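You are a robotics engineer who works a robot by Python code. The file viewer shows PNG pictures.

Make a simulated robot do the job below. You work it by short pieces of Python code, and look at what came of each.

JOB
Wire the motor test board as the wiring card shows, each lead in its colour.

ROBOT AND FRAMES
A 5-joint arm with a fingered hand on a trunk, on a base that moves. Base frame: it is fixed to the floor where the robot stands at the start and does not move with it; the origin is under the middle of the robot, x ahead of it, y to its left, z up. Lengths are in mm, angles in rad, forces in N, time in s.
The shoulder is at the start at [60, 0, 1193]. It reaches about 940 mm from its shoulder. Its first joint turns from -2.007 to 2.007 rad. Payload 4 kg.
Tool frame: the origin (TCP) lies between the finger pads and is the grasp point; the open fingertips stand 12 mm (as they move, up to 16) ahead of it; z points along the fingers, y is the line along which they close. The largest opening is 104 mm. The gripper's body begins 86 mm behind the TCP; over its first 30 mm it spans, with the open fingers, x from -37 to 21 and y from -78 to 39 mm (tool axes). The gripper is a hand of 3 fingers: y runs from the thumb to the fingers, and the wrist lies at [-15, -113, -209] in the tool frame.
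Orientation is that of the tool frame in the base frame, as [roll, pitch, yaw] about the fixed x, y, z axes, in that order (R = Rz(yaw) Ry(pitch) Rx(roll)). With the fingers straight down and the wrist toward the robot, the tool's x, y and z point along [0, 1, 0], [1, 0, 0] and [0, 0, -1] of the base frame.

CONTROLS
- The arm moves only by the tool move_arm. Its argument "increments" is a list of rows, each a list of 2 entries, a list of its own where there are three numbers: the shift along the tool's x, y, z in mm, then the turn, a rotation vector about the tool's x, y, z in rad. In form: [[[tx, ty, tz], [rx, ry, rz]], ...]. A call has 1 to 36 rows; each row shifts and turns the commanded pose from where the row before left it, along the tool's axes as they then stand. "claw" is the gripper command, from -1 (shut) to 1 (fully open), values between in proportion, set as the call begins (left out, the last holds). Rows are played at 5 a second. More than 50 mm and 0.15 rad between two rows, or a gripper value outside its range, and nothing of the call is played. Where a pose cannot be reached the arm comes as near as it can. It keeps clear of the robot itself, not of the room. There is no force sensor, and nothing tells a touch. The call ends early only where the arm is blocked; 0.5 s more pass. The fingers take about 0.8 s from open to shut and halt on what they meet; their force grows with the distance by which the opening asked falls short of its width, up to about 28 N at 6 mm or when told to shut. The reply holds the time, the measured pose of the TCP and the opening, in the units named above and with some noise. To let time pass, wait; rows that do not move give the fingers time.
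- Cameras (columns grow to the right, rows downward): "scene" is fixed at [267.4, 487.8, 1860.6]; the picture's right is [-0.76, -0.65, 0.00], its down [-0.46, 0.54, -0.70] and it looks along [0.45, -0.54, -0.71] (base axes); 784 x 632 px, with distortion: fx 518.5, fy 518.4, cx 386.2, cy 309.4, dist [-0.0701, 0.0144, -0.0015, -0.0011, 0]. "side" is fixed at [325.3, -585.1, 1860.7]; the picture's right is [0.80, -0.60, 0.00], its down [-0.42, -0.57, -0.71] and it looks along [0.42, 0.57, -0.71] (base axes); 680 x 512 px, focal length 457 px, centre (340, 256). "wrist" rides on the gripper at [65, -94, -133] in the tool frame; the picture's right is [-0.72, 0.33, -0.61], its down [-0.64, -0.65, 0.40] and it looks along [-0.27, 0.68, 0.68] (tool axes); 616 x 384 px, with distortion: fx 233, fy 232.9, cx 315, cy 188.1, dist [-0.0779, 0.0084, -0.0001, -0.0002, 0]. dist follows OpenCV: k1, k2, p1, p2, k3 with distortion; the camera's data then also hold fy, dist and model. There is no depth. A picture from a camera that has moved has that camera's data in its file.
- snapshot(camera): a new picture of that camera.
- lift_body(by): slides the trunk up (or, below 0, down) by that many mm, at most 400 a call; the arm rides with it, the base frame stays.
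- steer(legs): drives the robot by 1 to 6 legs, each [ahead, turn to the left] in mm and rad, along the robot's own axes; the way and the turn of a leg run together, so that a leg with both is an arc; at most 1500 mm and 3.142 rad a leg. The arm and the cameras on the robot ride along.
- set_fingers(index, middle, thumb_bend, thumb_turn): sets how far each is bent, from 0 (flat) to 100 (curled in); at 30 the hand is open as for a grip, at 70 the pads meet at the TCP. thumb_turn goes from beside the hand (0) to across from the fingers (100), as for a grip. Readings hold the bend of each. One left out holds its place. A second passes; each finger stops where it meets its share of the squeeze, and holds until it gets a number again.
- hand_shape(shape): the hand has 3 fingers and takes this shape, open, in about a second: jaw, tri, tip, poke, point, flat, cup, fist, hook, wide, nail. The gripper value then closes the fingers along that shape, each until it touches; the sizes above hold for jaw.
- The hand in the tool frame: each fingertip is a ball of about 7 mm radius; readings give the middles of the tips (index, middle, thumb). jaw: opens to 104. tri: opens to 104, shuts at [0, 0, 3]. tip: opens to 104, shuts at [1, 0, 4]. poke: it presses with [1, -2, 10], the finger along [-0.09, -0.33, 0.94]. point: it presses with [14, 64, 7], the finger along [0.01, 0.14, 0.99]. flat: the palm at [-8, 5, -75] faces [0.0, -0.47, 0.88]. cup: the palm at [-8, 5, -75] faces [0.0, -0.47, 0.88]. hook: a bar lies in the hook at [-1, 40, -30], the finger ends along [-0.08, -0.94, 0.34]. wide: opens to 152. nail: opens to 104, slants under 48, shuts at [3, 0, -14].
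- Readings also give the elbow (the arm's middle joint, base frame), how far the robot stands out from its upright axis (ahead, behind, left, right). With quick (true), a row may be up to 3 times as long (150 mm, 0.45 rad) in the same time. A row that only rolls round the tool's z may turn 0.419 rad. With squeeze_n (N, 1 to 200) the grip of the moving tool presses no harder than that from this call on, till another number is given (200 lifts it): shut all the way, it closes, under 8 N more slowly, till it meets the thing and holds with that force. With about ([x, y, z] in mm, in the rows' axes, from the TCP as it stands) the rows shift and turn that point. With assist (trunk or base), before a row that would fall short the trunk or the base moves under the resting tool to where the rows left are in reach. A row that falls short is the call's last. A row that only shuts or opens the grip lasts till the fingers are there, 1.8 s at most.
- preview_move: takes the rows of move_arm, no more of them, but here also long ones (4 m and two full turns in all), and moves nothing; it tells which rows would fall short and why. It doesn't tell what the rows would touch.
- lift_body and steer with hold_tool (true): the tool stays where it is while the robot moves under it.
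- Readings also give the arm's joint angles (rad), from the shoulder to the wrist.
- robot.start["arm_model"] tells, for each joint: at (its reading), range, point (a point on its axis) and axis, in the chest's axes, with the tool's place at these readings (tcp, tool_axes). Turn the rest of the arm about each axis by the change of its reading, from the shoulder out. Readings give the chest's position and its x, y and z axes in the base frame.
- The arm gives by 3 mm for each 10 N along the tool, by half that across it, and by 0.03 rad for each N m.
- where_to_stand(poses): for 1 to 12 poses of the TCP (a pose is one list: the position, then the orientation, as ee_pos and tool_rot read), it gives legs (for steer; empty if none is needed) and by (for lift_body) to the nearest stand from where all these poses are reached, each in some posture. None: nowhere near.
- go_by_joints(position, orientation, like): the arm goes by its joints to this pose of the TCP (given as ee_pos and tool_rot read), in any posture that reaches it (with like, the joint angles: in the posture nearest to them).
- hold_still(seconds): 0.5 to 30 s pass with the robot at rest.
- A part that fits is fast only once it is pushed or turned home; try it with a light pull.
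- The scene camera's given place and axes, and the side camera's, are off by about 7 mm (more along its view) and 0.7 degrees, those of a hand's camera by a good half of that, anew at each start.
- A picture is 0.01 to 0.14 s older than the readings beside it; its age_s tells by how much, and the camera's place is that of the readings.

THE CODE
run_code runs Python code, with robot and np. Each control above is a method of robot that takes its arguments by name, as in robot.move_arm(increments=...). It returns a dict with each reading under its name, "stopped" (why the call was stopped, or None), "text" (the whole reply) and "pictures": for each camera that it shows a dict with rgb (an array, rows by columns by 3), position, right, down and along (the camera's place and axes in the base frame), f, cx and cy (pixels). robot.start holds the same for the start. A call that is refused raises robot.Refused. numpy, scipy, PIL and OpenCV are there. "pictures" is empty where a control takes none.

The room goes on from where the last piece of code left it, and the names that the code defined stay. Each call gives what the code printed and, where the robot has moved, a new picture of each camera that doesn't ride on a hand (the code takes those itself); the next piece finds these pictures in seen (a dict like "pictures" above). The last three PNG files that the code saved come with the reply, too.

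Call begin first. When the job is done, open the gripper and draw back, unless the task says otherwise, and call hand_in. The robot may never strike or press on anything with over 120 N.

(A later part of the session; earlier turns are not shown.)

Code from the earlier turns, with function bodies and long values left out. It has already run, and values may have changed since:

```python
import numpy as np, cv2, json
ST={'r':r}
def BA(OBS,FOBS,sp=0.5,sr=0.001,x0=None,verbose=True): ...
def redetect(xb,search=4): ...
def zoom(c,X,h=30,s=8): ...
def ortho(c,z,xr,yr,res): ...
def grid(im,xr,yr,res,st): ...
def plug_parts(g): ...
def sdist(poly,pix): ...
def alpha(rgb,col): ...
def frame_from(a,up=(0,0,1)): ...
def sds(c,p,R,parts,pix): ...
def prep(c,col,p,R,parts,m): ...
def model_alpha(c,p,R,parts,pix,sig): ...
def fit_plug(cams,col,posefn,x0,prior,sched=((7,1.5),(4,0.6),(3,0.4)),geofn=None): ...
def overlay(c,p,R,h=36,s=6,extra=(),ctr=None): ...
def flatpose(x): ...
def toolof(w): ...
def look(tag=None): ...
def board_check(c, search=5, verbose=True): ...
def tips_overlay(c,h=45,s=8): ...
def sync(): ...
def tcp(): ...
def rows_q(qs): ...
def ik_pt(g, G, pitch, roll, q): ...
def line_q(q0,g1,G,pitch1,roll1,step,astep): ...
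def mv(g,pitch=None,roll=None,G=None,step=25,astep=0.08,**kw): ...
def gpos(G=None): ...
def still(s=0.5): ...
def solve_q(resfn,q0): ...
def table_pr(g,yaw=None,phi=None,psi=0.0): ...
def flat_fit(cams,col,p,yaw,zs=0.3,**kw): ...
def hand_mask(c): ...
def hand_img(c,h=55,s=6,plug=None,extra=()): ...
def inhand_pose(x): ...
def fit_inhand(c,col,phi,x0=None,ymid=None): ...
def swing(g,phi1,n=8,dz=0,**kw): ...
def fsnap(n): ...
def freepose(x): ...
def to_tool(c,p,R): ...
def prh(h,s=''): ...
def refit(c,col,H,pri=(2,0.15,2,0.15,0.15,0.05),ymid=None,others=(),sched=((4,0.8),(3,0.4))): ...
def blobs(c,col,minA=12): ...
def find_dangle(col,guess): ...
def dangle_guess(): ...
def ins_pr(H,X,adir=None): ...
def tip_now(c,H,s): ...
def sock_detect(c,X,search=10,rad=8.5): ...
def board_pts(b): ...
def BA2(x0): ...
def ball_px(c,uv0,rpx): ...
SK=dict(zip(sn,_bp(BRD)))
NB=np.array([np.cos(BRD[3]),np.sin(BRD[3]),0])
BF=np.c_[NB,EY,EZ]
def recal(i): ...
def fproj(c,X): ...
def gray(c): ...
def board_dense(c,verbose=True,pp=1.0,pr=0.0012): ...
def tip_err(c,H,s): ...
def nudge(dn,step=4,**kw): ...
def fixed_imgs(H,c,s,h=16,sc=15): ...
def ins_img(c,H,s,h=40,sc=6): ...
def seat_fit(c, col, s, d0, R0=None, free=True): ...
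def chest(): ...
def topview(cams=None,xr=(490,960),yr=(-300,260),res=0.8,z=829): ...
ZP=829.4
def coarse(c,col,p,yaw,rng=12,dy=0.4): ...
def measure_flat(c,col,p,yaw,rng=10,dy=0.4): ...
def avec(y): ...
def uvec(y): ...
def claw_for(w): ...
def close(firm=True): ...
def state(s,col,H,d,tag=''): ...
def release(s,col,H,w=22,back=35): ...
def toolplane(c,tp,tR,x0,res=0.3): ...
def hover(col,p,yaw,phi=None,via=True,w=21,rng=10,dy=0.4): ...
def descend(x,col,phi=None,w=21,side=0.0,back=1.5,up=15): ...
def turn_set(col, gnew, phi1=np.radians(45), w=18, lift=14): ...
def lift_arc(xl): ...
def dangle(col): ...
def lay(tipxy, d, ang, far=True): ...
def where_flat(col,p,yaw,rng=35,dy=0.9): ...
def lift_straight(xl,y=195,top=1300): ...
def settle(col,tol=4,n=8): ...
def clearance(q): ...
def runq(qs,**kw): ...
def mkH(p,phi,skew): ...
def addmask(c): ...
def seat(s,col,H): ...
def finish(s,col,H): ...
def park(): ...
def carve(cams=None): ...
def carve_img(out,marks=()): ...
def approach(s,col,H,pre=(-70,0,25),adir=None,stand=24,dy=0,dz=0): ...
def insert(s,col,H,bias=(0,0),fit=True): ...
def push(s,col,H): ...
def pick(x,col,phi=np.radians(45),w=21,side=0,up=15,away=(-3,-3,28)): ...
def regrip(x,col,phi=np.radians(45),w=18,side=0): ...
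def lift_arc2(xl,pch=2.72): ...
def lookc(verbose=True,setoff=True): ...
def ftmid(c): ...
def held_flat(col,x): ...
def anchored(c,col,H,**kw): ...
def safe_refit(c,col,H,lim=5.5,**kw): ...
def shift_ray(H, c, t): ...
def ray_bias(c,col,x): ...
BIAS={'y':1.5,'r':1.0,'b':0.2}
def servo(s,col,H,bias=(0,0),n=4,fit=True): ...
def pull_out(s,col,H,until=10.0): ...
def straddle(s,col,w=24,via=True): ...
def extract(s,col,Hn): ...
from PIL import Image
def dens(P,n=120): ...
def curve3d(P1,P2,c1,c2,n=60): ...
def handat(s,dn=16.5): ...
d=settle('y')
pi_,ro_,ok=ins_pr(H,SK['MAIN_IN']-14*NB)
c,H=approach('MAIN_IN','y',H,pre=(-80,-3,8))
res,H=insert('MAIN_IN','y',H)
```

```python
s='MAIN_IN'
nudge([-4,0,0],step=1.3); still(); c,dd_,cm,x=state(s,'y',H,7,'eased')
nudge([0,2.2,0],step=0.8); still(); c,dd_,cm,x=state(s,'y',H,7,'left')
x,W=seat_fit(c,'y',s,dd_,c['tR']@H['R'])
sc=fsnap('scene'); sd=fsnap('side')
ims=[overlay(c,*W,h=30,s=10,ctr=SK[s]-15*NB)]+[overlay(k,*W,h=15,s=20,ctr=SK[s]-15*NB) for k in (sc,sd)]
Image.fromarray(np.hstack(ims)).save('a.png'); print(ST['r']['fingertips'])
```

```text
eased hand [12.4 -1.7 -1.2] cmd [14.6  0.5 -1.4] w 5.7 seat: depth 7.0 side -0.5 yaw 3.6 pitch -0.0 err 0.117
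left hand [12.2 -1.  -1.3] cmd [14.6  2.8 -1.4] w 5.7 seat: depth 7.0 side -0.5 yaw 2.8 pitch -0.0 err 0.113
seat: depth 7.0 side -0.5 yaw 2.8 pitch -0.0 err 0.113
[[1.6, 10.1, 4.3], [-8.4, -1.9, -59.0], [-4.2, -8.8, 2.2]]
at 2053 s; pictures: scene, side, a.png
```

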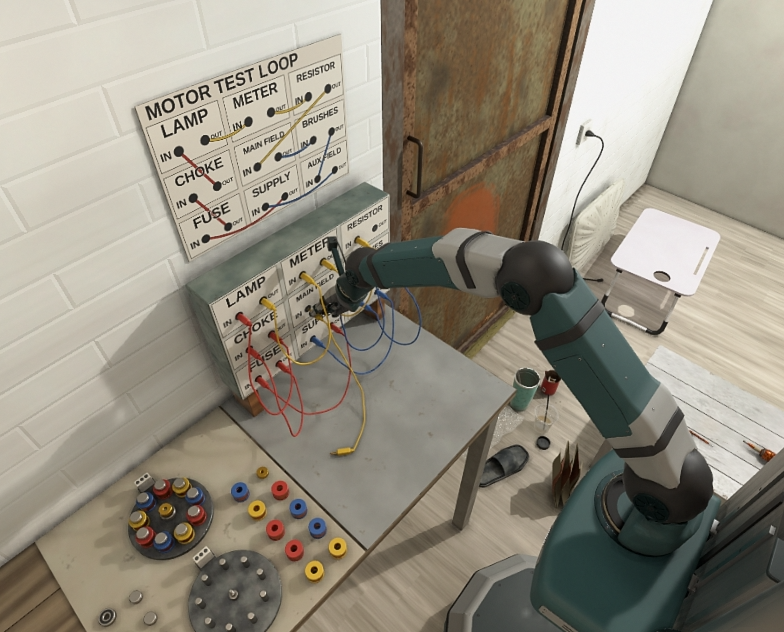

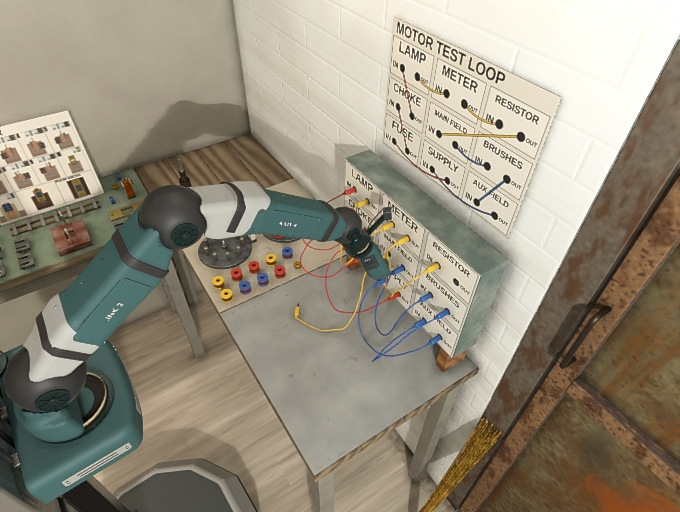

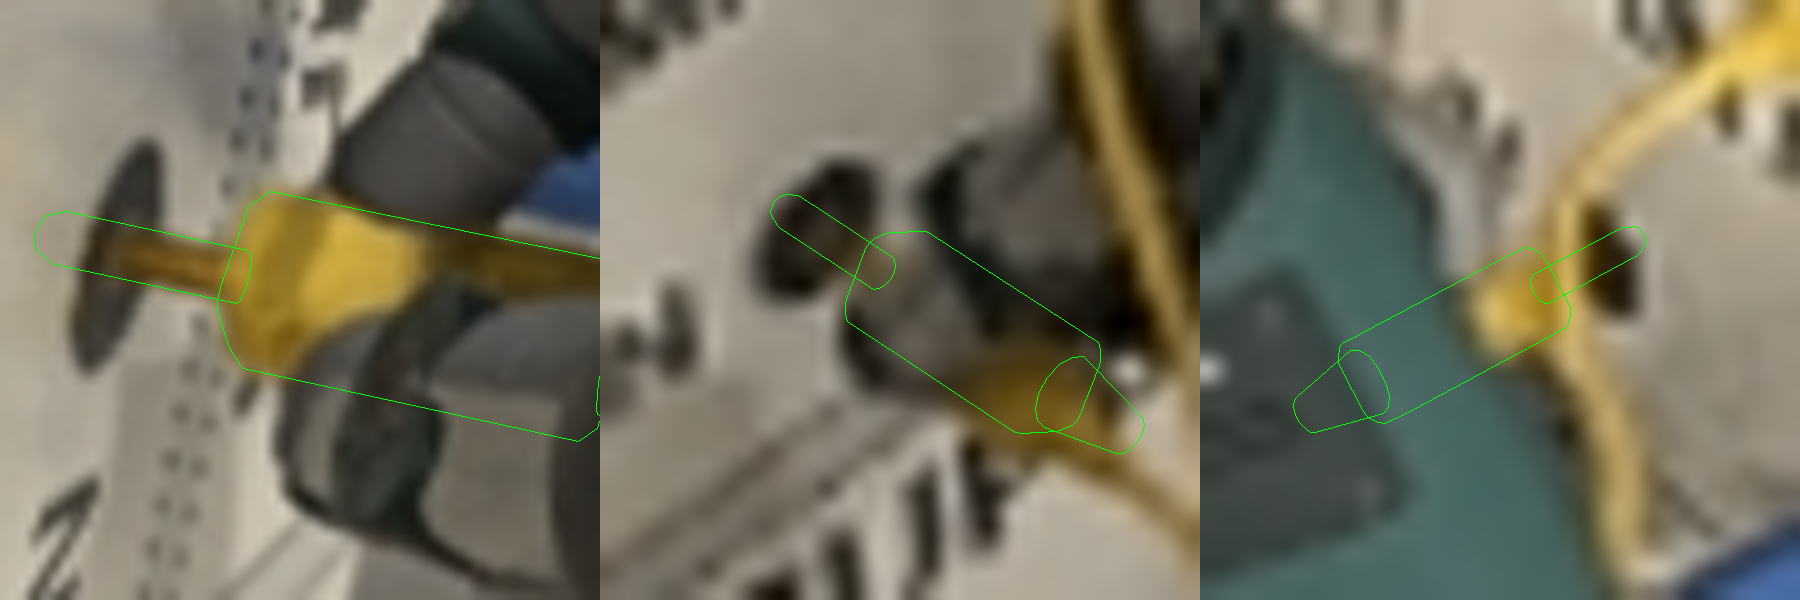

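```python
for dn in ([0,0,1.5],[0,0.5,1.5],[1,0,1.0]):
    nudge(dn,step=0.7); still(); c,dd_,cm,x=state(s,'y',H,max(dd_,7),'up'); print(ST['r']['fingertips'][0],ST['r']['fingertips'][2])
    if dd_>8.5: break
x,W=seat_fit(c,'y',s,dd_,c['tR']@H['R'])
sc=fsnap('scene'); sd=fsnap('side')
ims=[overlay(c,*W,h=30,s=10,ctr=SK[s]-15*NB)]+[overlay(k,*W,h=15,s=20,ctr=SK[s]-15*NB) for k in (sc,sd)]
Image.fromarray(np.hstack(ims)).save('a.png')
```

```text
up hand [12.  -0.4 -0.2] cmd [14.6  2.8  0.1] w 5.5 seat: depth 7.3 side -0.1 yaw 2.1 pitch -0.0 err 0.109
[1.6, 10.1, 4.3] [-4.2, -8.8, 2.2]
up hand [13.2  0.5  0.5] cmd [14.6  3.4  1.6] w 5.5 seat: depth 9.2 side -0.2 yaw -0.5 pitch -0.1 err 0.096
[1.6, 10.1, 4.3] [-3.0, -8.7, 1.6]
seat: depth 9.2 side -0.2 yaw -0.5 pitch -0.1 err 0.096
at 2056 s; pictures: scene, side, a.png
```

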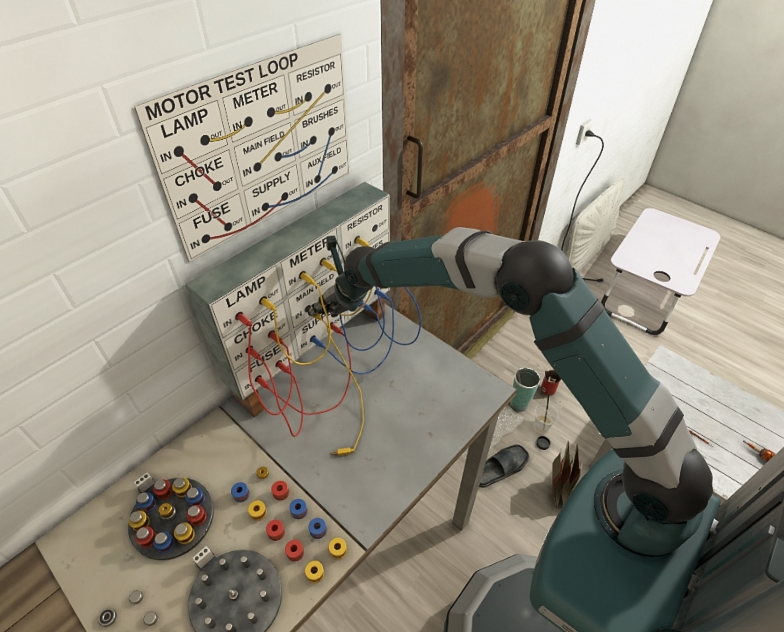

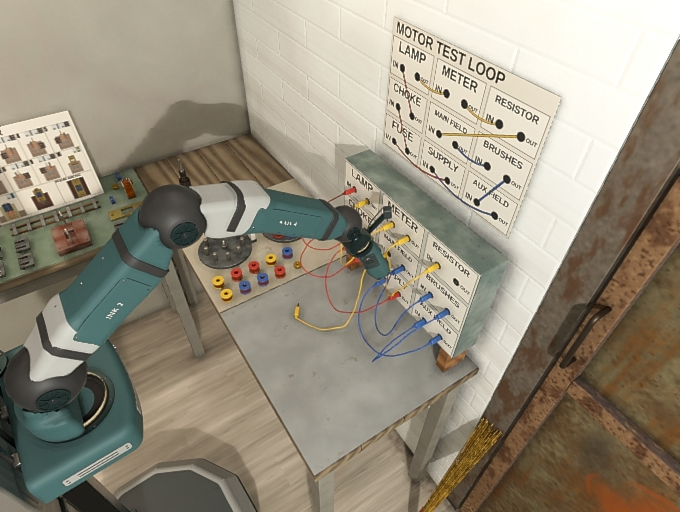

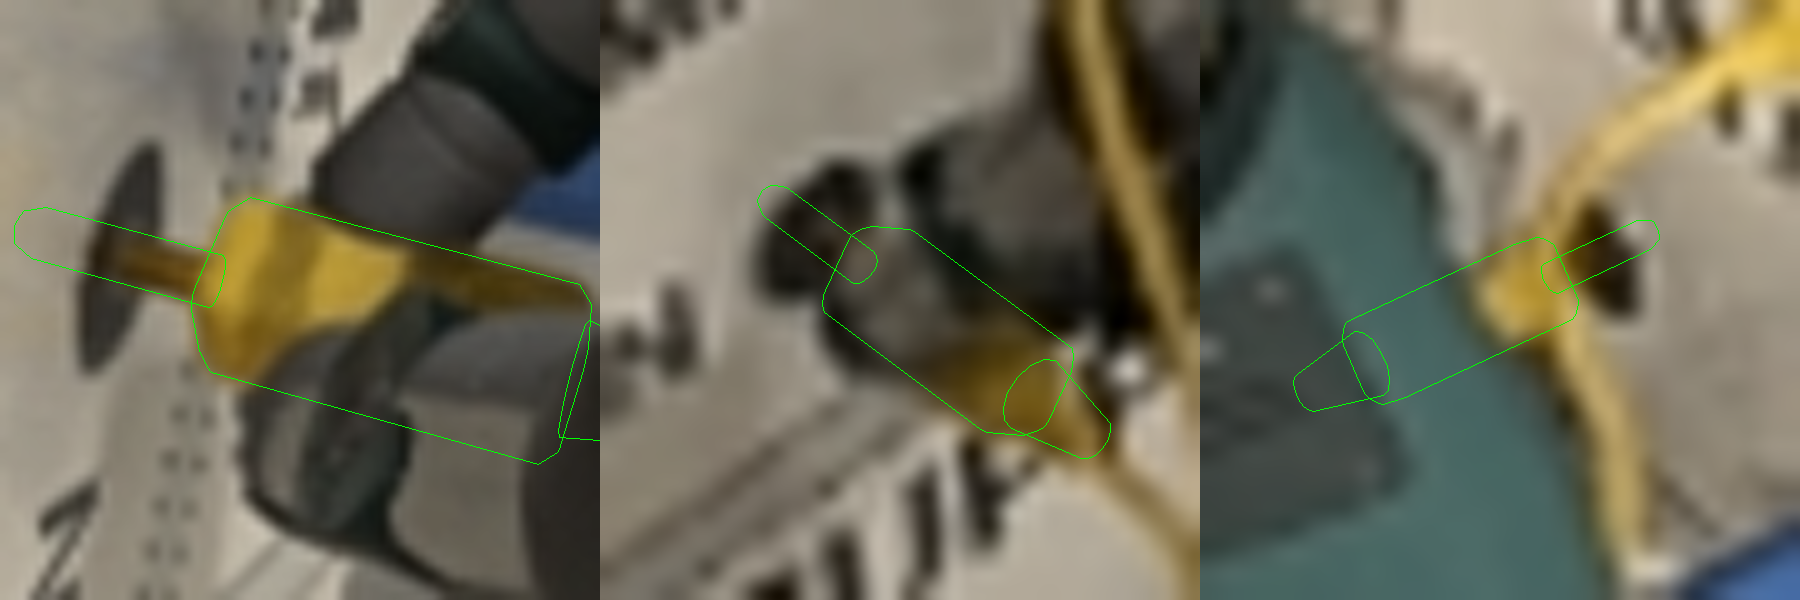

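```python
for k in range(5):
    hd=tip_now(c,H,s)[0][0]
    if cm-hd>6.2 or hd-dd_>6.5: print('limit'); break
    nudge([2.5,-0.2,0],step=1.2); still(); c,dd_,cm,x=state(s,'y',H,min(dd_+2,17),'push'); print(ST['r']['fingertips'][0],ST['r']['fingertips'][2])
    if dd_>16.5: break
x,W=seat_fit(c,'y',s,dd_,c['tR']@H['R'])
sc=fsnap('scene'); sd=fsnap('side')
ims=[overlay(c,*W,h=30,s=10,ctr=SK[s]-15*NB)]+[overlay(k,*W,h=15,s=20,ctr=SK[s]-15*NB) for k in (sc,sd)]
Image.fromarray(np.hstack(ims)).save('a.png')
```

```text
push hand [13.9 -0.1  0.4] cmd [17.1  3.2  1.6] w 5.5 seat: depth 9.4 side -0.4 yaw 0.2 pitch -0.1 err 0.100
[1.6, 10.1, 4.3] [-4.0, -8.9, 2.0]
push hand [15.8  0.1  1.5] cmd [19.6  2.9  1.6] w 5.5 seat: depth 11.2 side 0.0 yaw 0.4 pitch -0.1 err 0.091
[1.6, 10.1, 4.3] [-4.0, -8.9, 2.0]
push hand [16.7 -0.3  0.7] cmd [22.1  2.7  1.6] w 5.5 seat: depth 11.6 side -0.4 yaw 0.9 pitch -0.1 err 0.091
[1.6, 10.1, 4.3] [-4.0, -8.9, 2.0]
push hand [21.  -0.3  0.8] cmd [24.6  2.5  1.6] w 5.5 seat: depth 17.6 side -0.5 yaw 1.2 pitch -0.0 err 0.114
[1.6, 10.1, 4.3] [-4.0, -8.9, 2.0]
seat: depth 17.6 side -0.5 yaw 1.2 pitch -0.0 err 0.114
at 2061 s; pictures: scene, side, a.png
```

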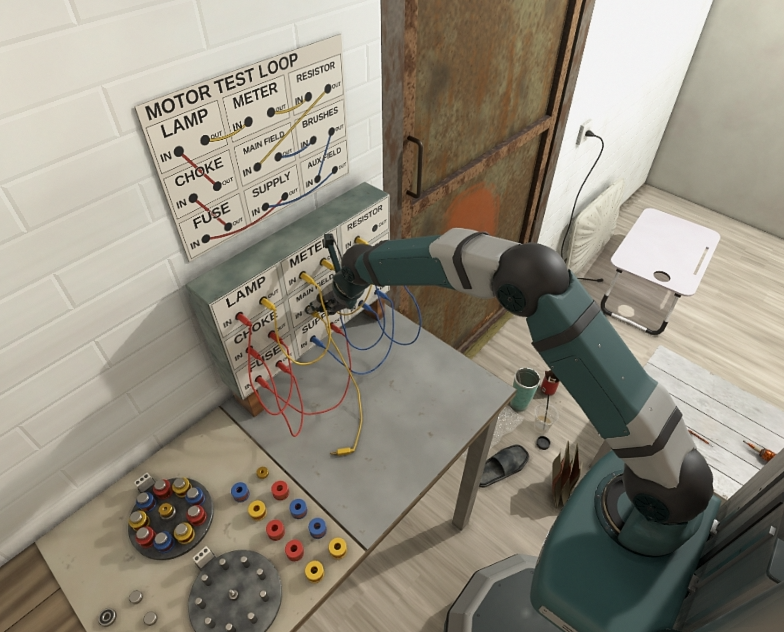

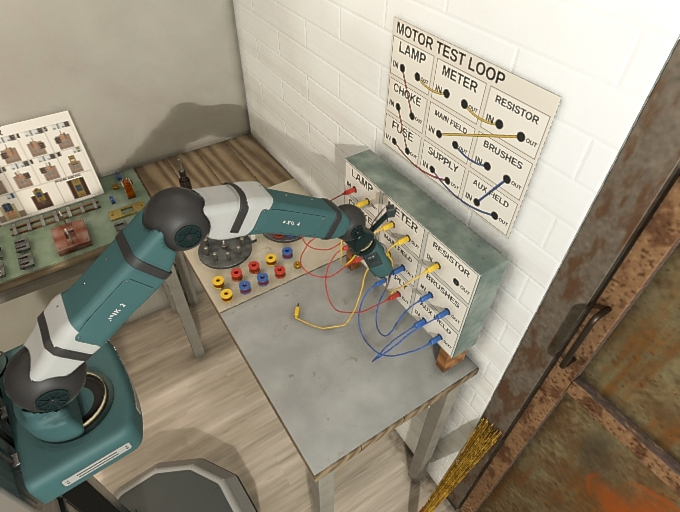

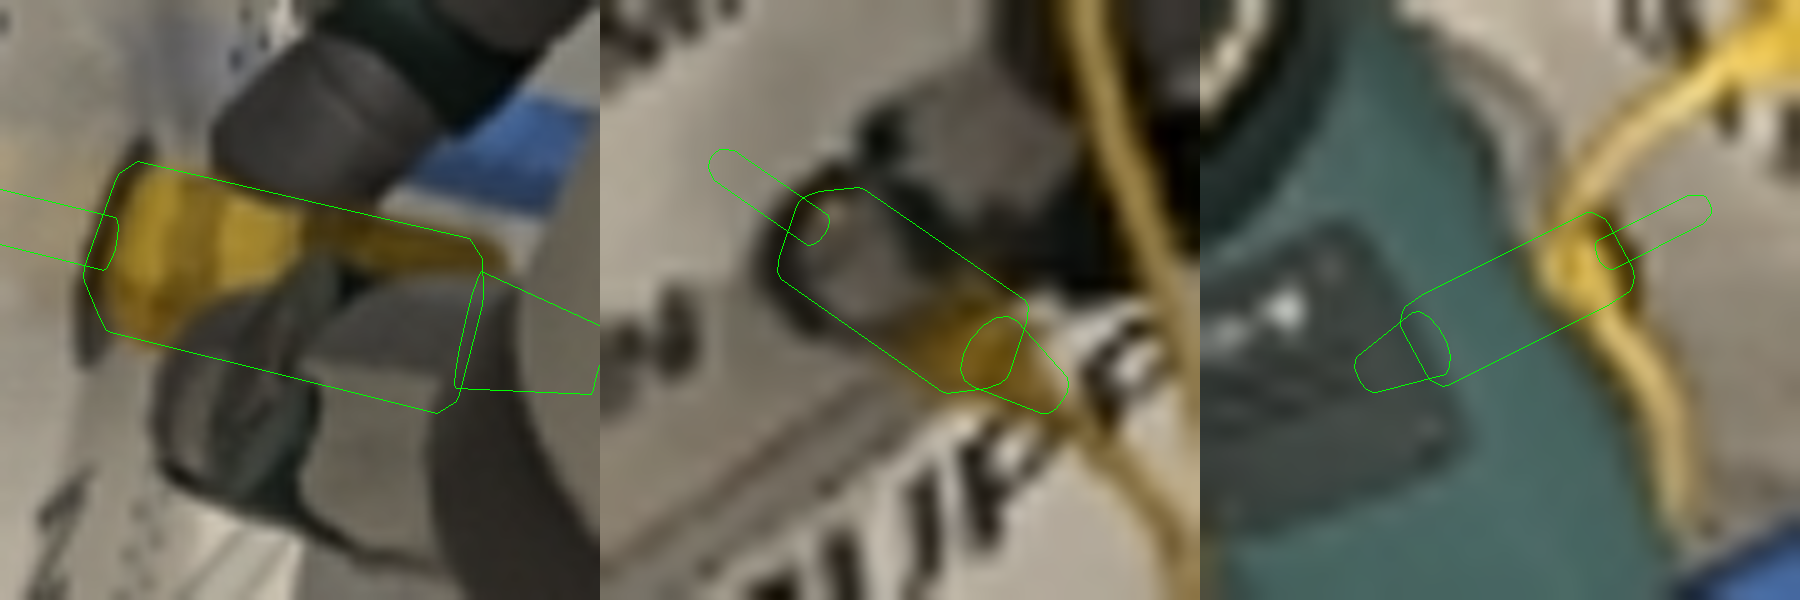

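```python
dd3=finish(s,'y',H); print(dd3)
if min(dd3)>16:
    ims=release(s,'y',H,w=20); Image.fromarray(np.hstack(ims)).resize((1120,560)).save('a.png')
    c=lookc(False); Image.fromarray(c['rgb']).resize((1232,768)).save('h.png')
```

```text
at hand [21.  -0.3  0.8] cmd [24.6  2.5  1.6] w 5.5 seat: depth 17.5 side -0.5 yaw 1.3 pitch -0.0 err 0.118
press hand [21.4 -0.3  0.9] cmd [26.6  2.5  1.5] w 5.5 seat: depth 17.8 side -0.5 yaw 1.0 pitch 0.0 err 0.118
pull hand [19.2  0.5  0.6] cmd [17.9  2.5  1.5] w 5.4 seat: depth 18.0 side -0.1 yaw -0.0 pitch -0.0 err 0.118
press hand [21.1 -0.1  0.7] cmd [25.6  2.5  1.5] w 5.5 seat: depth 17.7 side -0.5 yaw 0.5 pitch 0.0 err 0.120
(np.float64(17.816908808456493), np.float64(17.979347195577034), np.float64(17.706571231808546))
seat: depth 17.9 side -0.2 yaw -1.6 pitch -0.1 err 0.165
seat: depth 17.6 side -0.2 yaw -1.2 pitch 0.4 err 0.140
at 2073 s; pictures: scene, side, a.png, h.png
```

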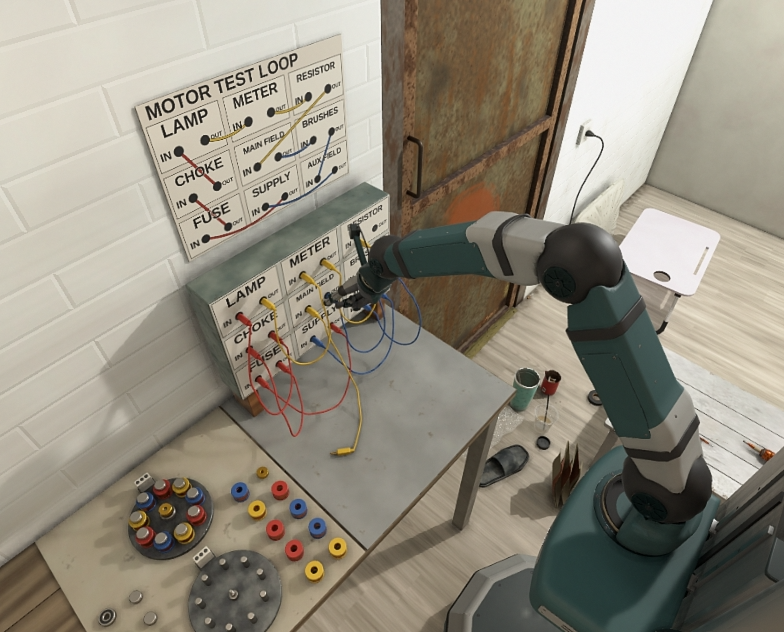

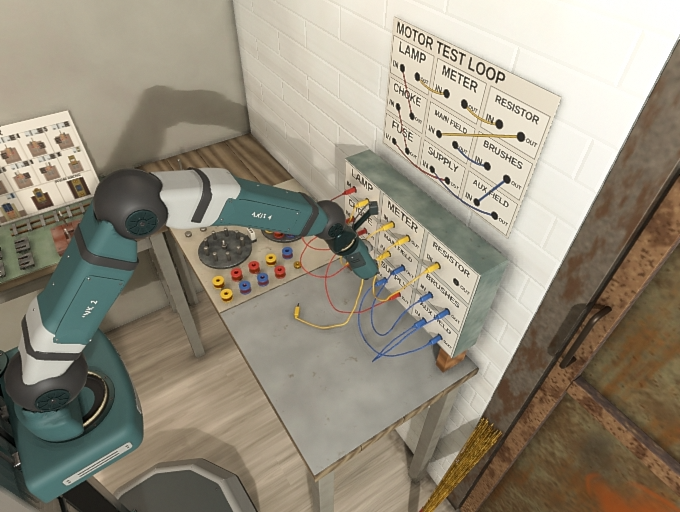

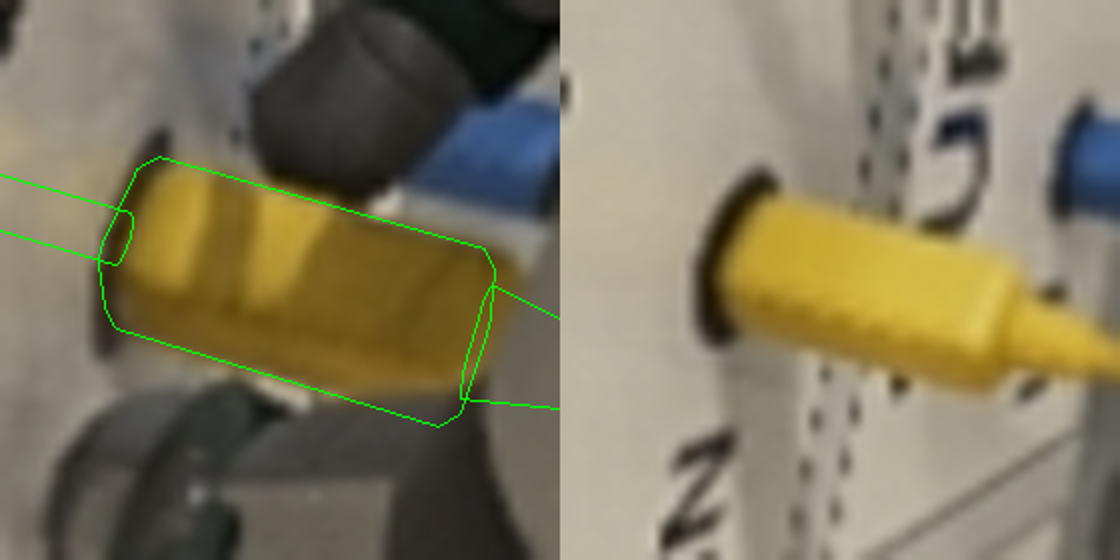

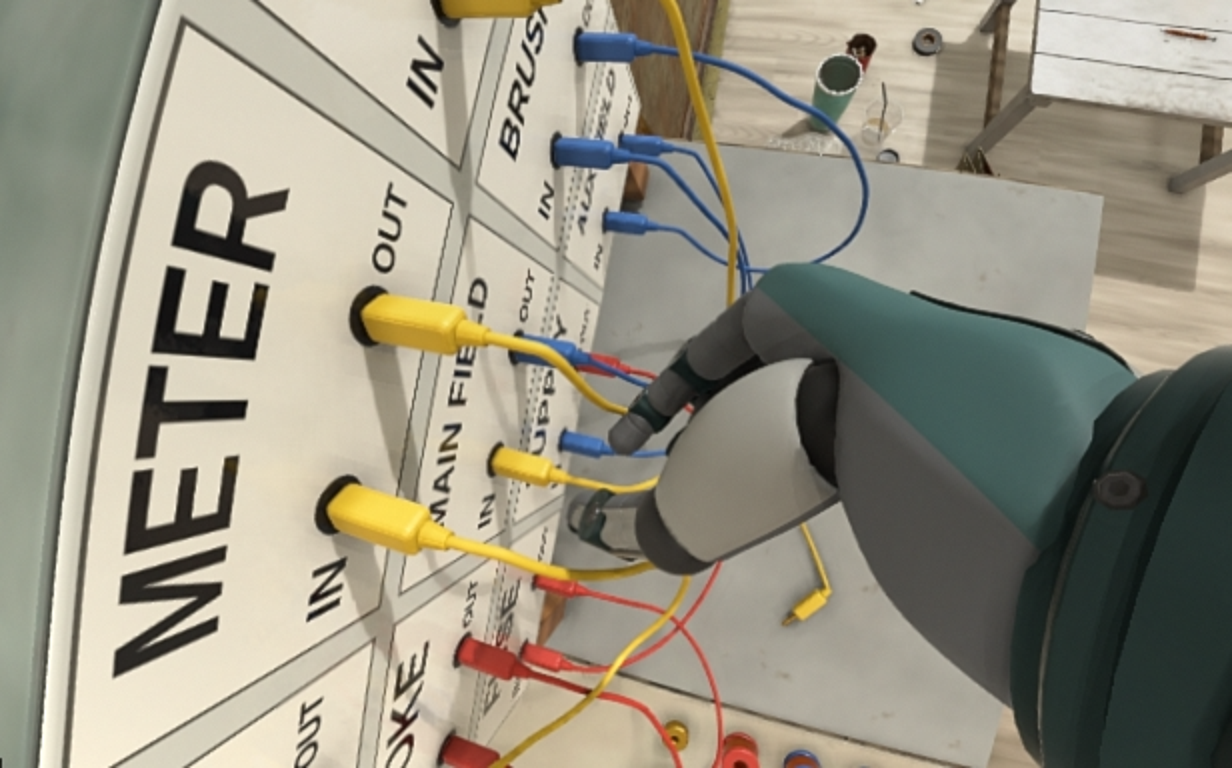

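```python
mv(gpos()+[-75,0,20],step=12); mv((690,85,1000),2.2,1.05); still(0.5)
xB=where_flat('y',np.array([712,111,ZP]),np.radians(50),rng=15,dy=0.6)
x,c=hover('y',xB,xB[3],phi=np.radians(45),via=False)
Image.fromarray(c['rgb']).resize((1232,768)).save('h.png'); Image.fromarray(topview(xr=(600,900),yr=(-100,220),res=0.6)).save('t.png')
```

```text
scene [709. 112.] yaw 50 score 1.12
side [709. 111.] yaw 50 score 1.12
flat plug [711.914 114.641] yaw 48.8 score 1.33 err 0.089
fix True aligned phi 60.3 True hand yaw at 45: 54.7
at 2083 s; pictures: scene, side, h.png, t.png
```

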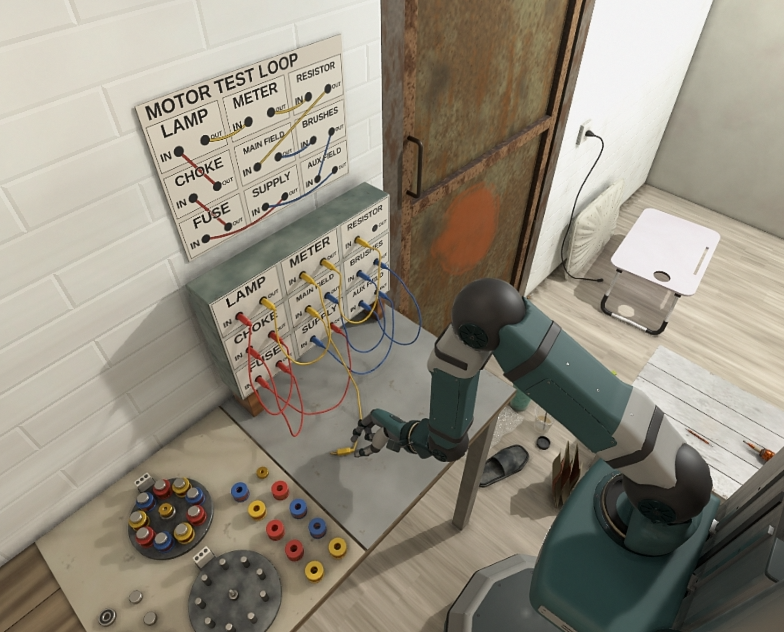

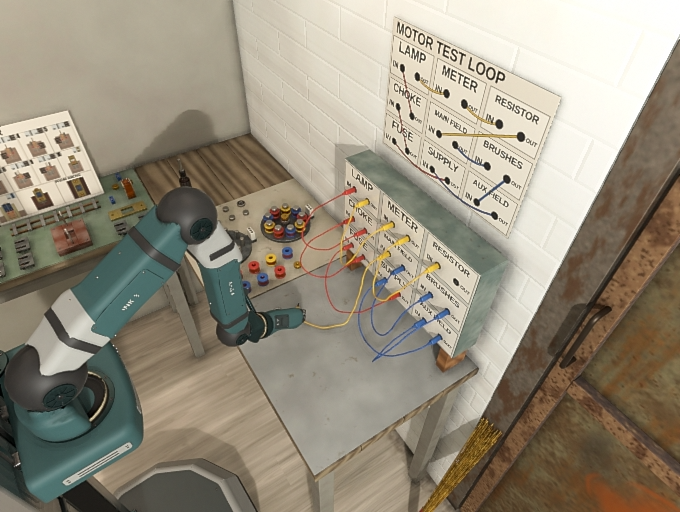

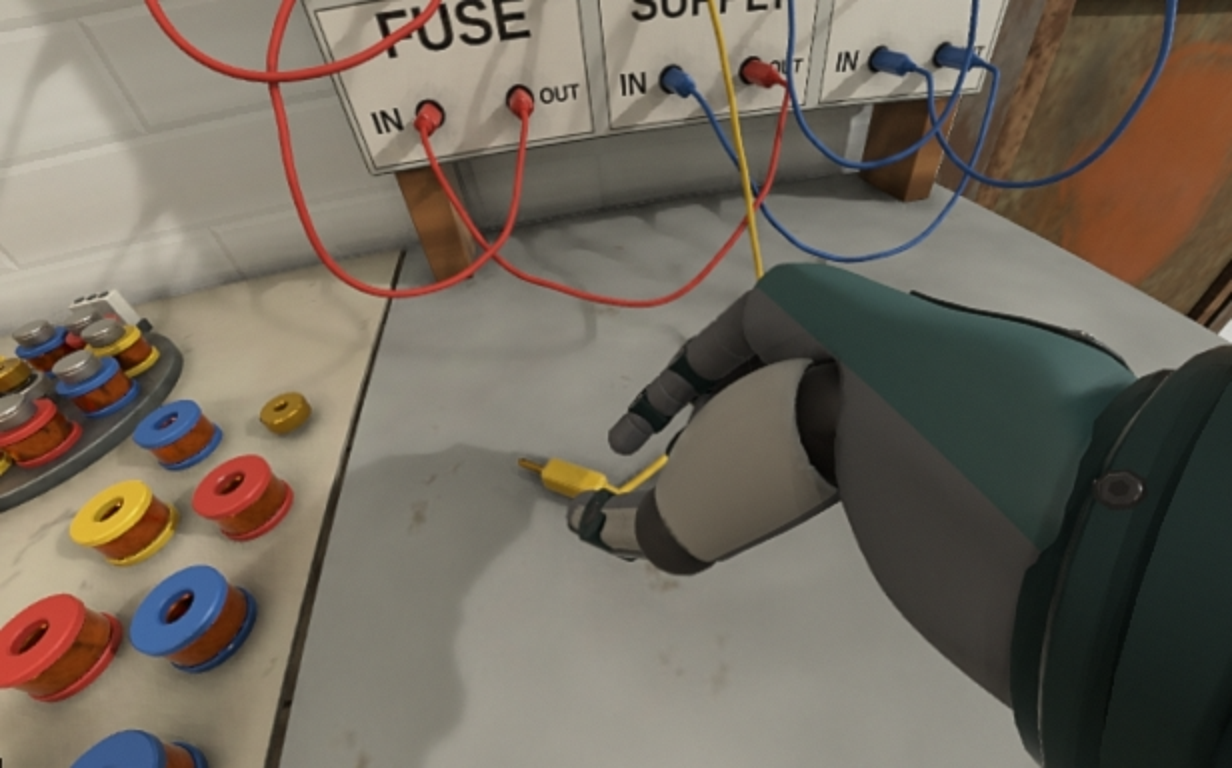

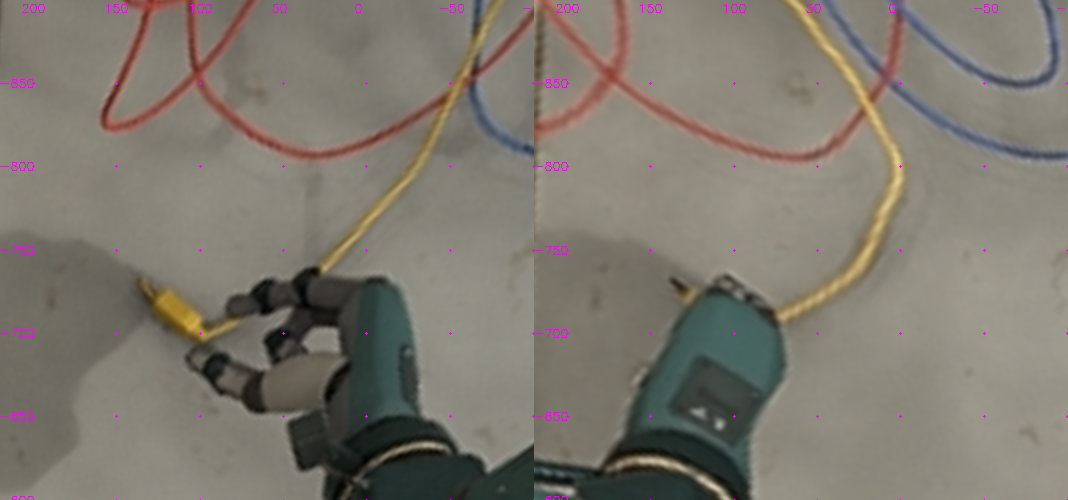

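```python
H,img=pick(x,'y',w=21); Image.fromarray(img).save('h.png')
```

```text
down: G [711.6 114.  832.5] target [710.9 113.5 831.6] fix True tips [-0.3 17.3  4. ] [  1.1 -18.3   3.5] moved 1.1
  plug in tool (err 0.12) centre [-1.098  0.406  6.439] phi 45.2 skew 4.3 tip [20.701  2.718 28.358]
closed: width 9.7 tips [ 0.7 11.2  4.4] [  0.7 -11.7   2.2]
held, flat fit (err 0.12) centre [-0.915  1.015  6.026] phi 45.1 skew -1.7 tip [20.944  0.087 27.988]
lifted 0.090 centre [-1.329  1.004  6.98 ] phi 47.4 skew 1.3 tip [19.632  1.692 29.809]
at 2092 s; pictures: scene, side, h.png
```

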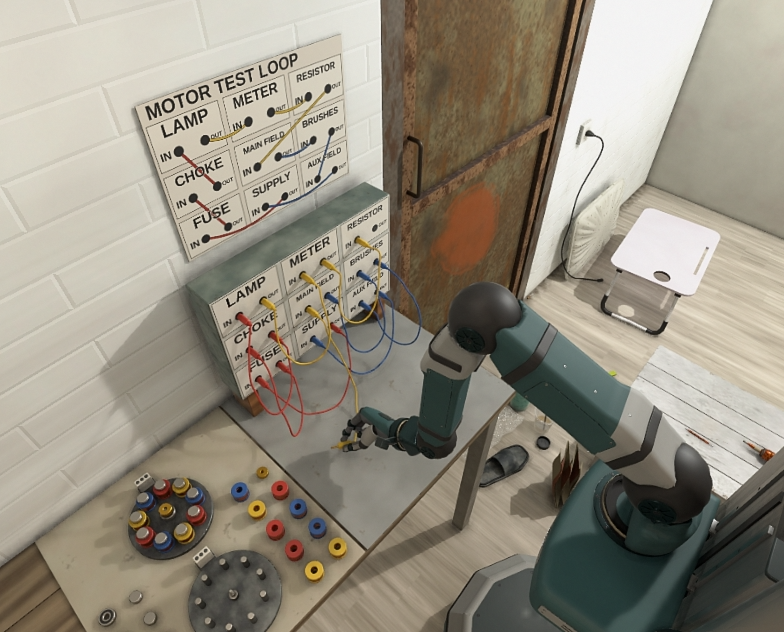

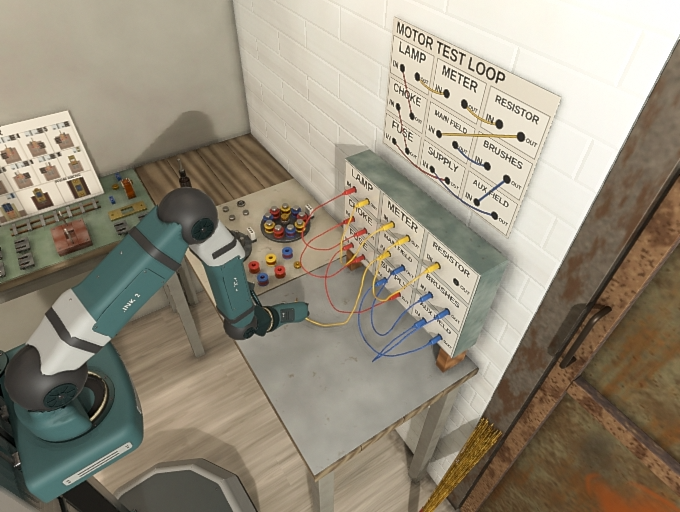

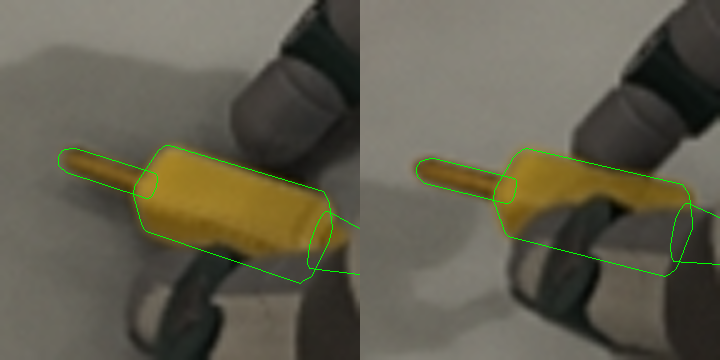

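```python
pi_,ro_,ok=ins_pr(H,SK['RES_OUT']-14*NB); print(pi_,ro_,ok)
mv((705,105,930),step=12); mv((705,70,1050),step=15); mv((715,-70,1140),2.35,1.5,step=15); mv((745,-200,1170),pi_,ro_,step=15,astep=0.06)
c,H=approach('RES_OUT','y',H,pre=(-75,-3,20))
Image.fromarray(c['rgb']).resize((1232,768)).save('h.png')
```

```text
2.4573277735178753 1.7373120962029396 True
  anchor: by width -3.8, by height -2.3
refit 0.129 centre [ 0.271 -0.562  5.789] phi 46.4 skew 2.2 tip [21.649  0.633 28.206]
(array([-29.429,  -1.113,   3.358]), array([-2.125,  0.648])) True
at 2106 s; pictures: scene, side, f.png, h.png
```

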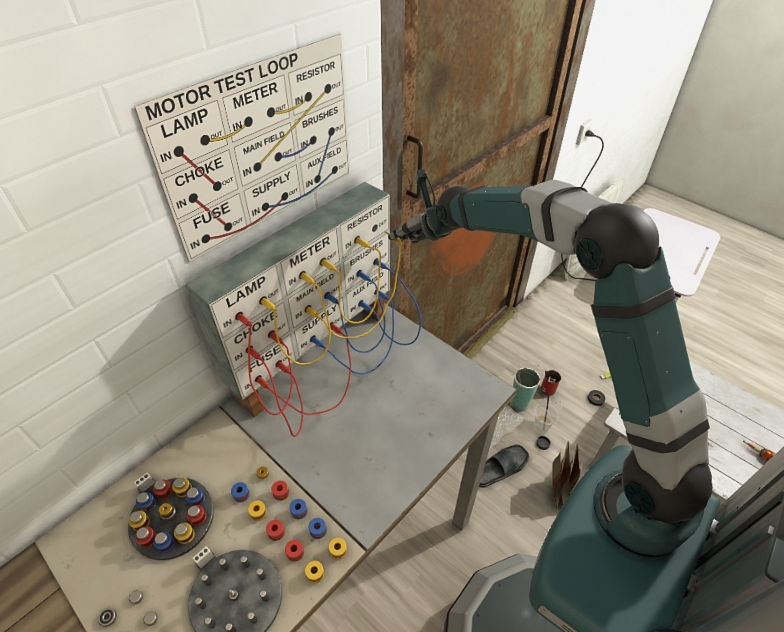

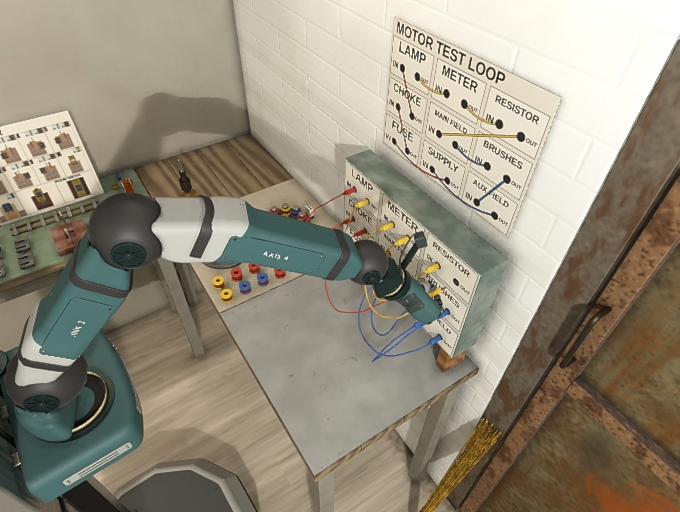

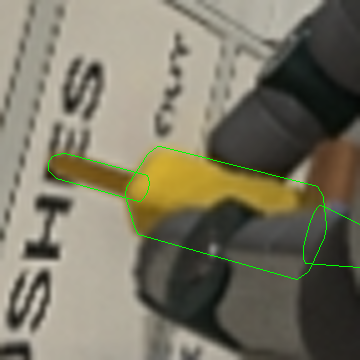

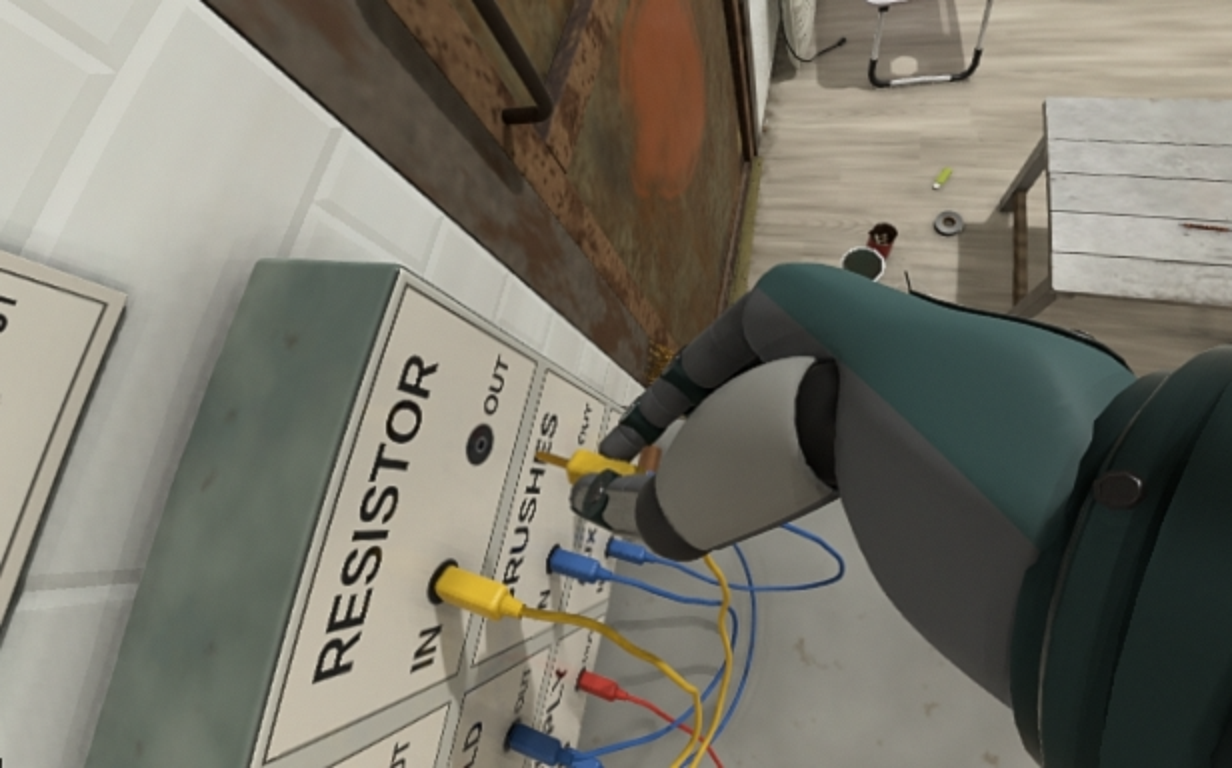

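```python
s='RES_OUT'; BIAS['y']=1.2
c,H=servo(s,'y',H)
BIAS['y']=1.6
def avgsnap(n,k=6):
    cs=[]
    for i in range(k): cs.append(fsnap(n)); still(0.5) if i<k-1 else None
    return dict(cs[0],rgb=np.mean([x['rgb'] for x in cs],0).round().astype(np.uint8))
sc=avgsnap('scene'); sd=avgsnap('side',3); c=lookc(False,setoff=False)
W=(c['tp']+c['tR']@H['p'],c['tR']@H['R'])
ims=[overlay(c,*W,h=30,s=10,ctr=SK[s]-12*NB)]+[overlay(k,*W,h=15,s=20,extra=[SK[s]],ctr=SK[s]-12*NB) for k in (sc,sd)]
Image.fromarray(np.hstack(ims)).save('a.png'); print(ST['r']['fingertips'],tip_now(c,H,s))
```

```text
close fit 0.139 centre [ 0.199 -0.574  6.625] phi 49.7 skew 5.4 tip [20.159  2.323 30.166]
  change [ 0.4 -0.1 -3. ] px [1.3 0.2]
servo [-7.1 -0.  -2.8] [-0.8 -4.6] True
servo [-4.4 -0.6 -0.1] [-0.8 -4.6] True
[[1.2, 9.1, 2.7], [-8.6, -2.0, -57.9], [1.2, -11.9, 3.1]] (array([-4.497, -0.583, -0.084]), array([-0.756, -4.561]))
at 2113 s; pictures: scene, side, a.png
```

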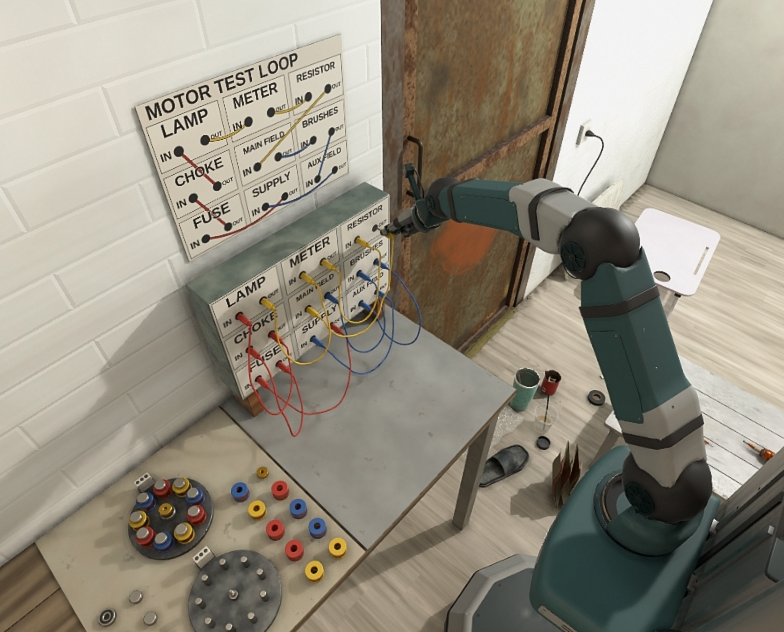

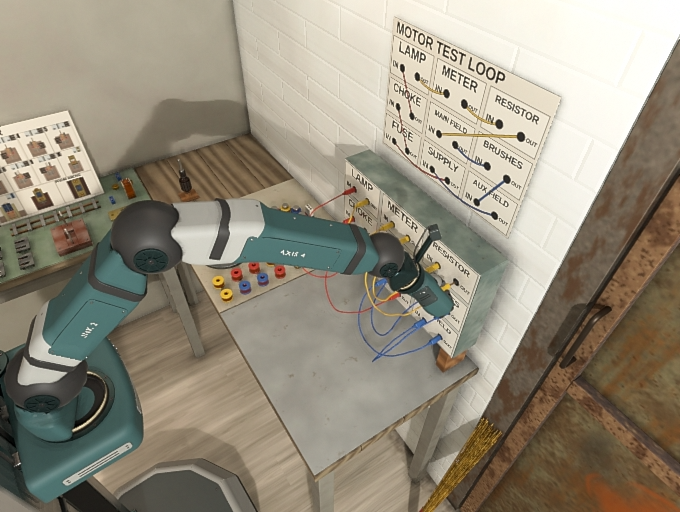

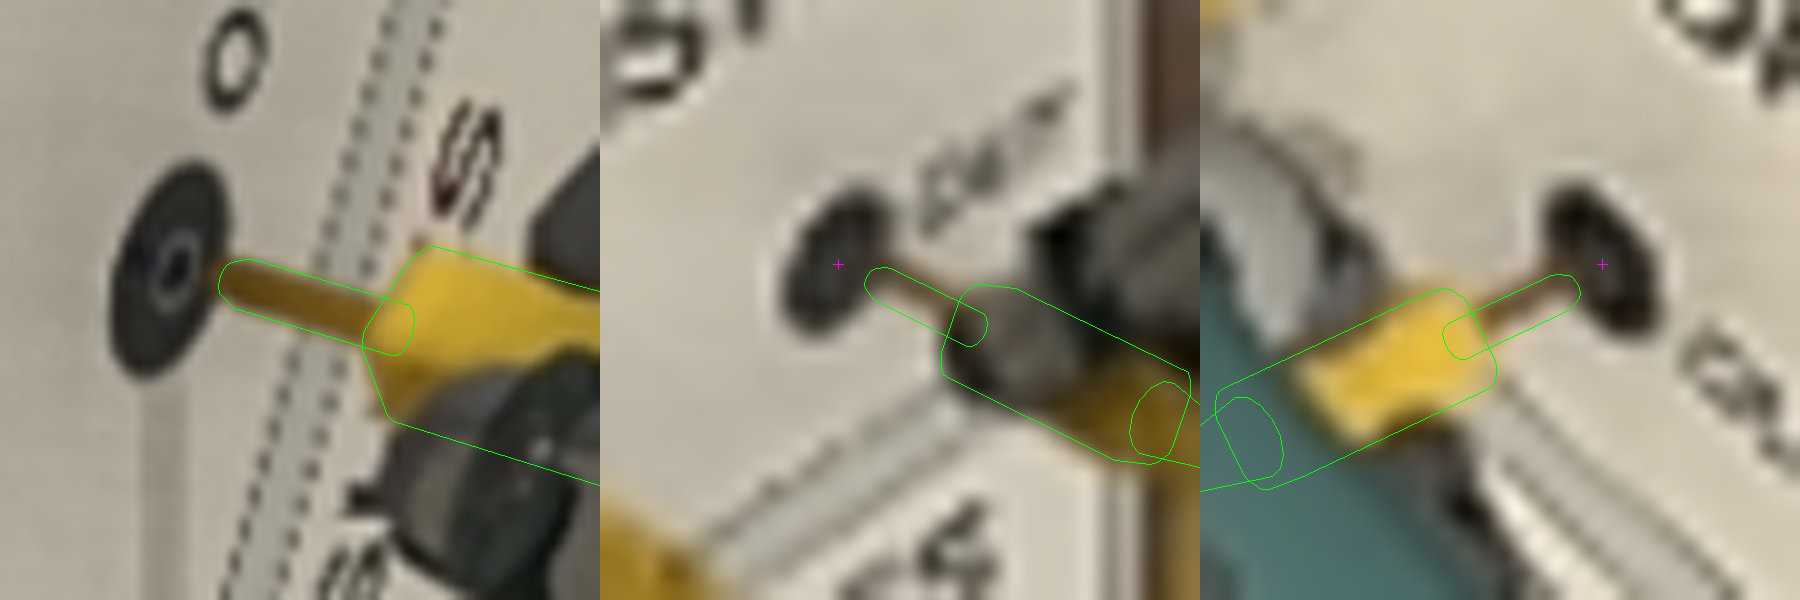

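```python
H=shift_ray(H,c,-2.5)
for k in range(2):
    c=lookc(False); e=tip_err(c,H,s); print(e.round(1),tip_now(c,H,s)[1].round(1))
    if np.abs(e[1:]).max()<0.5: break
    nudge(np.array([-4.0,0,0])-e,step=1.5); still()
sc=avgsnap('scene',4); sd=avgsnap('side',3); c=lookc(False,setoff=False)
W=(c['tp']+c['tR']@H['p'],c['tR']@H['R'])
ims=[overlay(c,*W,h=30,s=10,ctr=SK[s]-12*NB)]+[overlay(k,*W,h=15,s=20,extra=[SK[s]],ctr=SK[s]-12*NB) for k in (sc,sd)]
Image.fromarray(np.hstack(ims)).save('a.png'); print(tip_now(c,H,s))
```

```text
[-5.6 -0.6  2.1] [-0.8 -2.2]
[-4.8  0.2  0.4] [-0.8 -2.2]
(array([-4.751,  0.212,  0.456]), array([-0.832, -2.157]))
at 2117 s; pictures: scene, side, a.png
```

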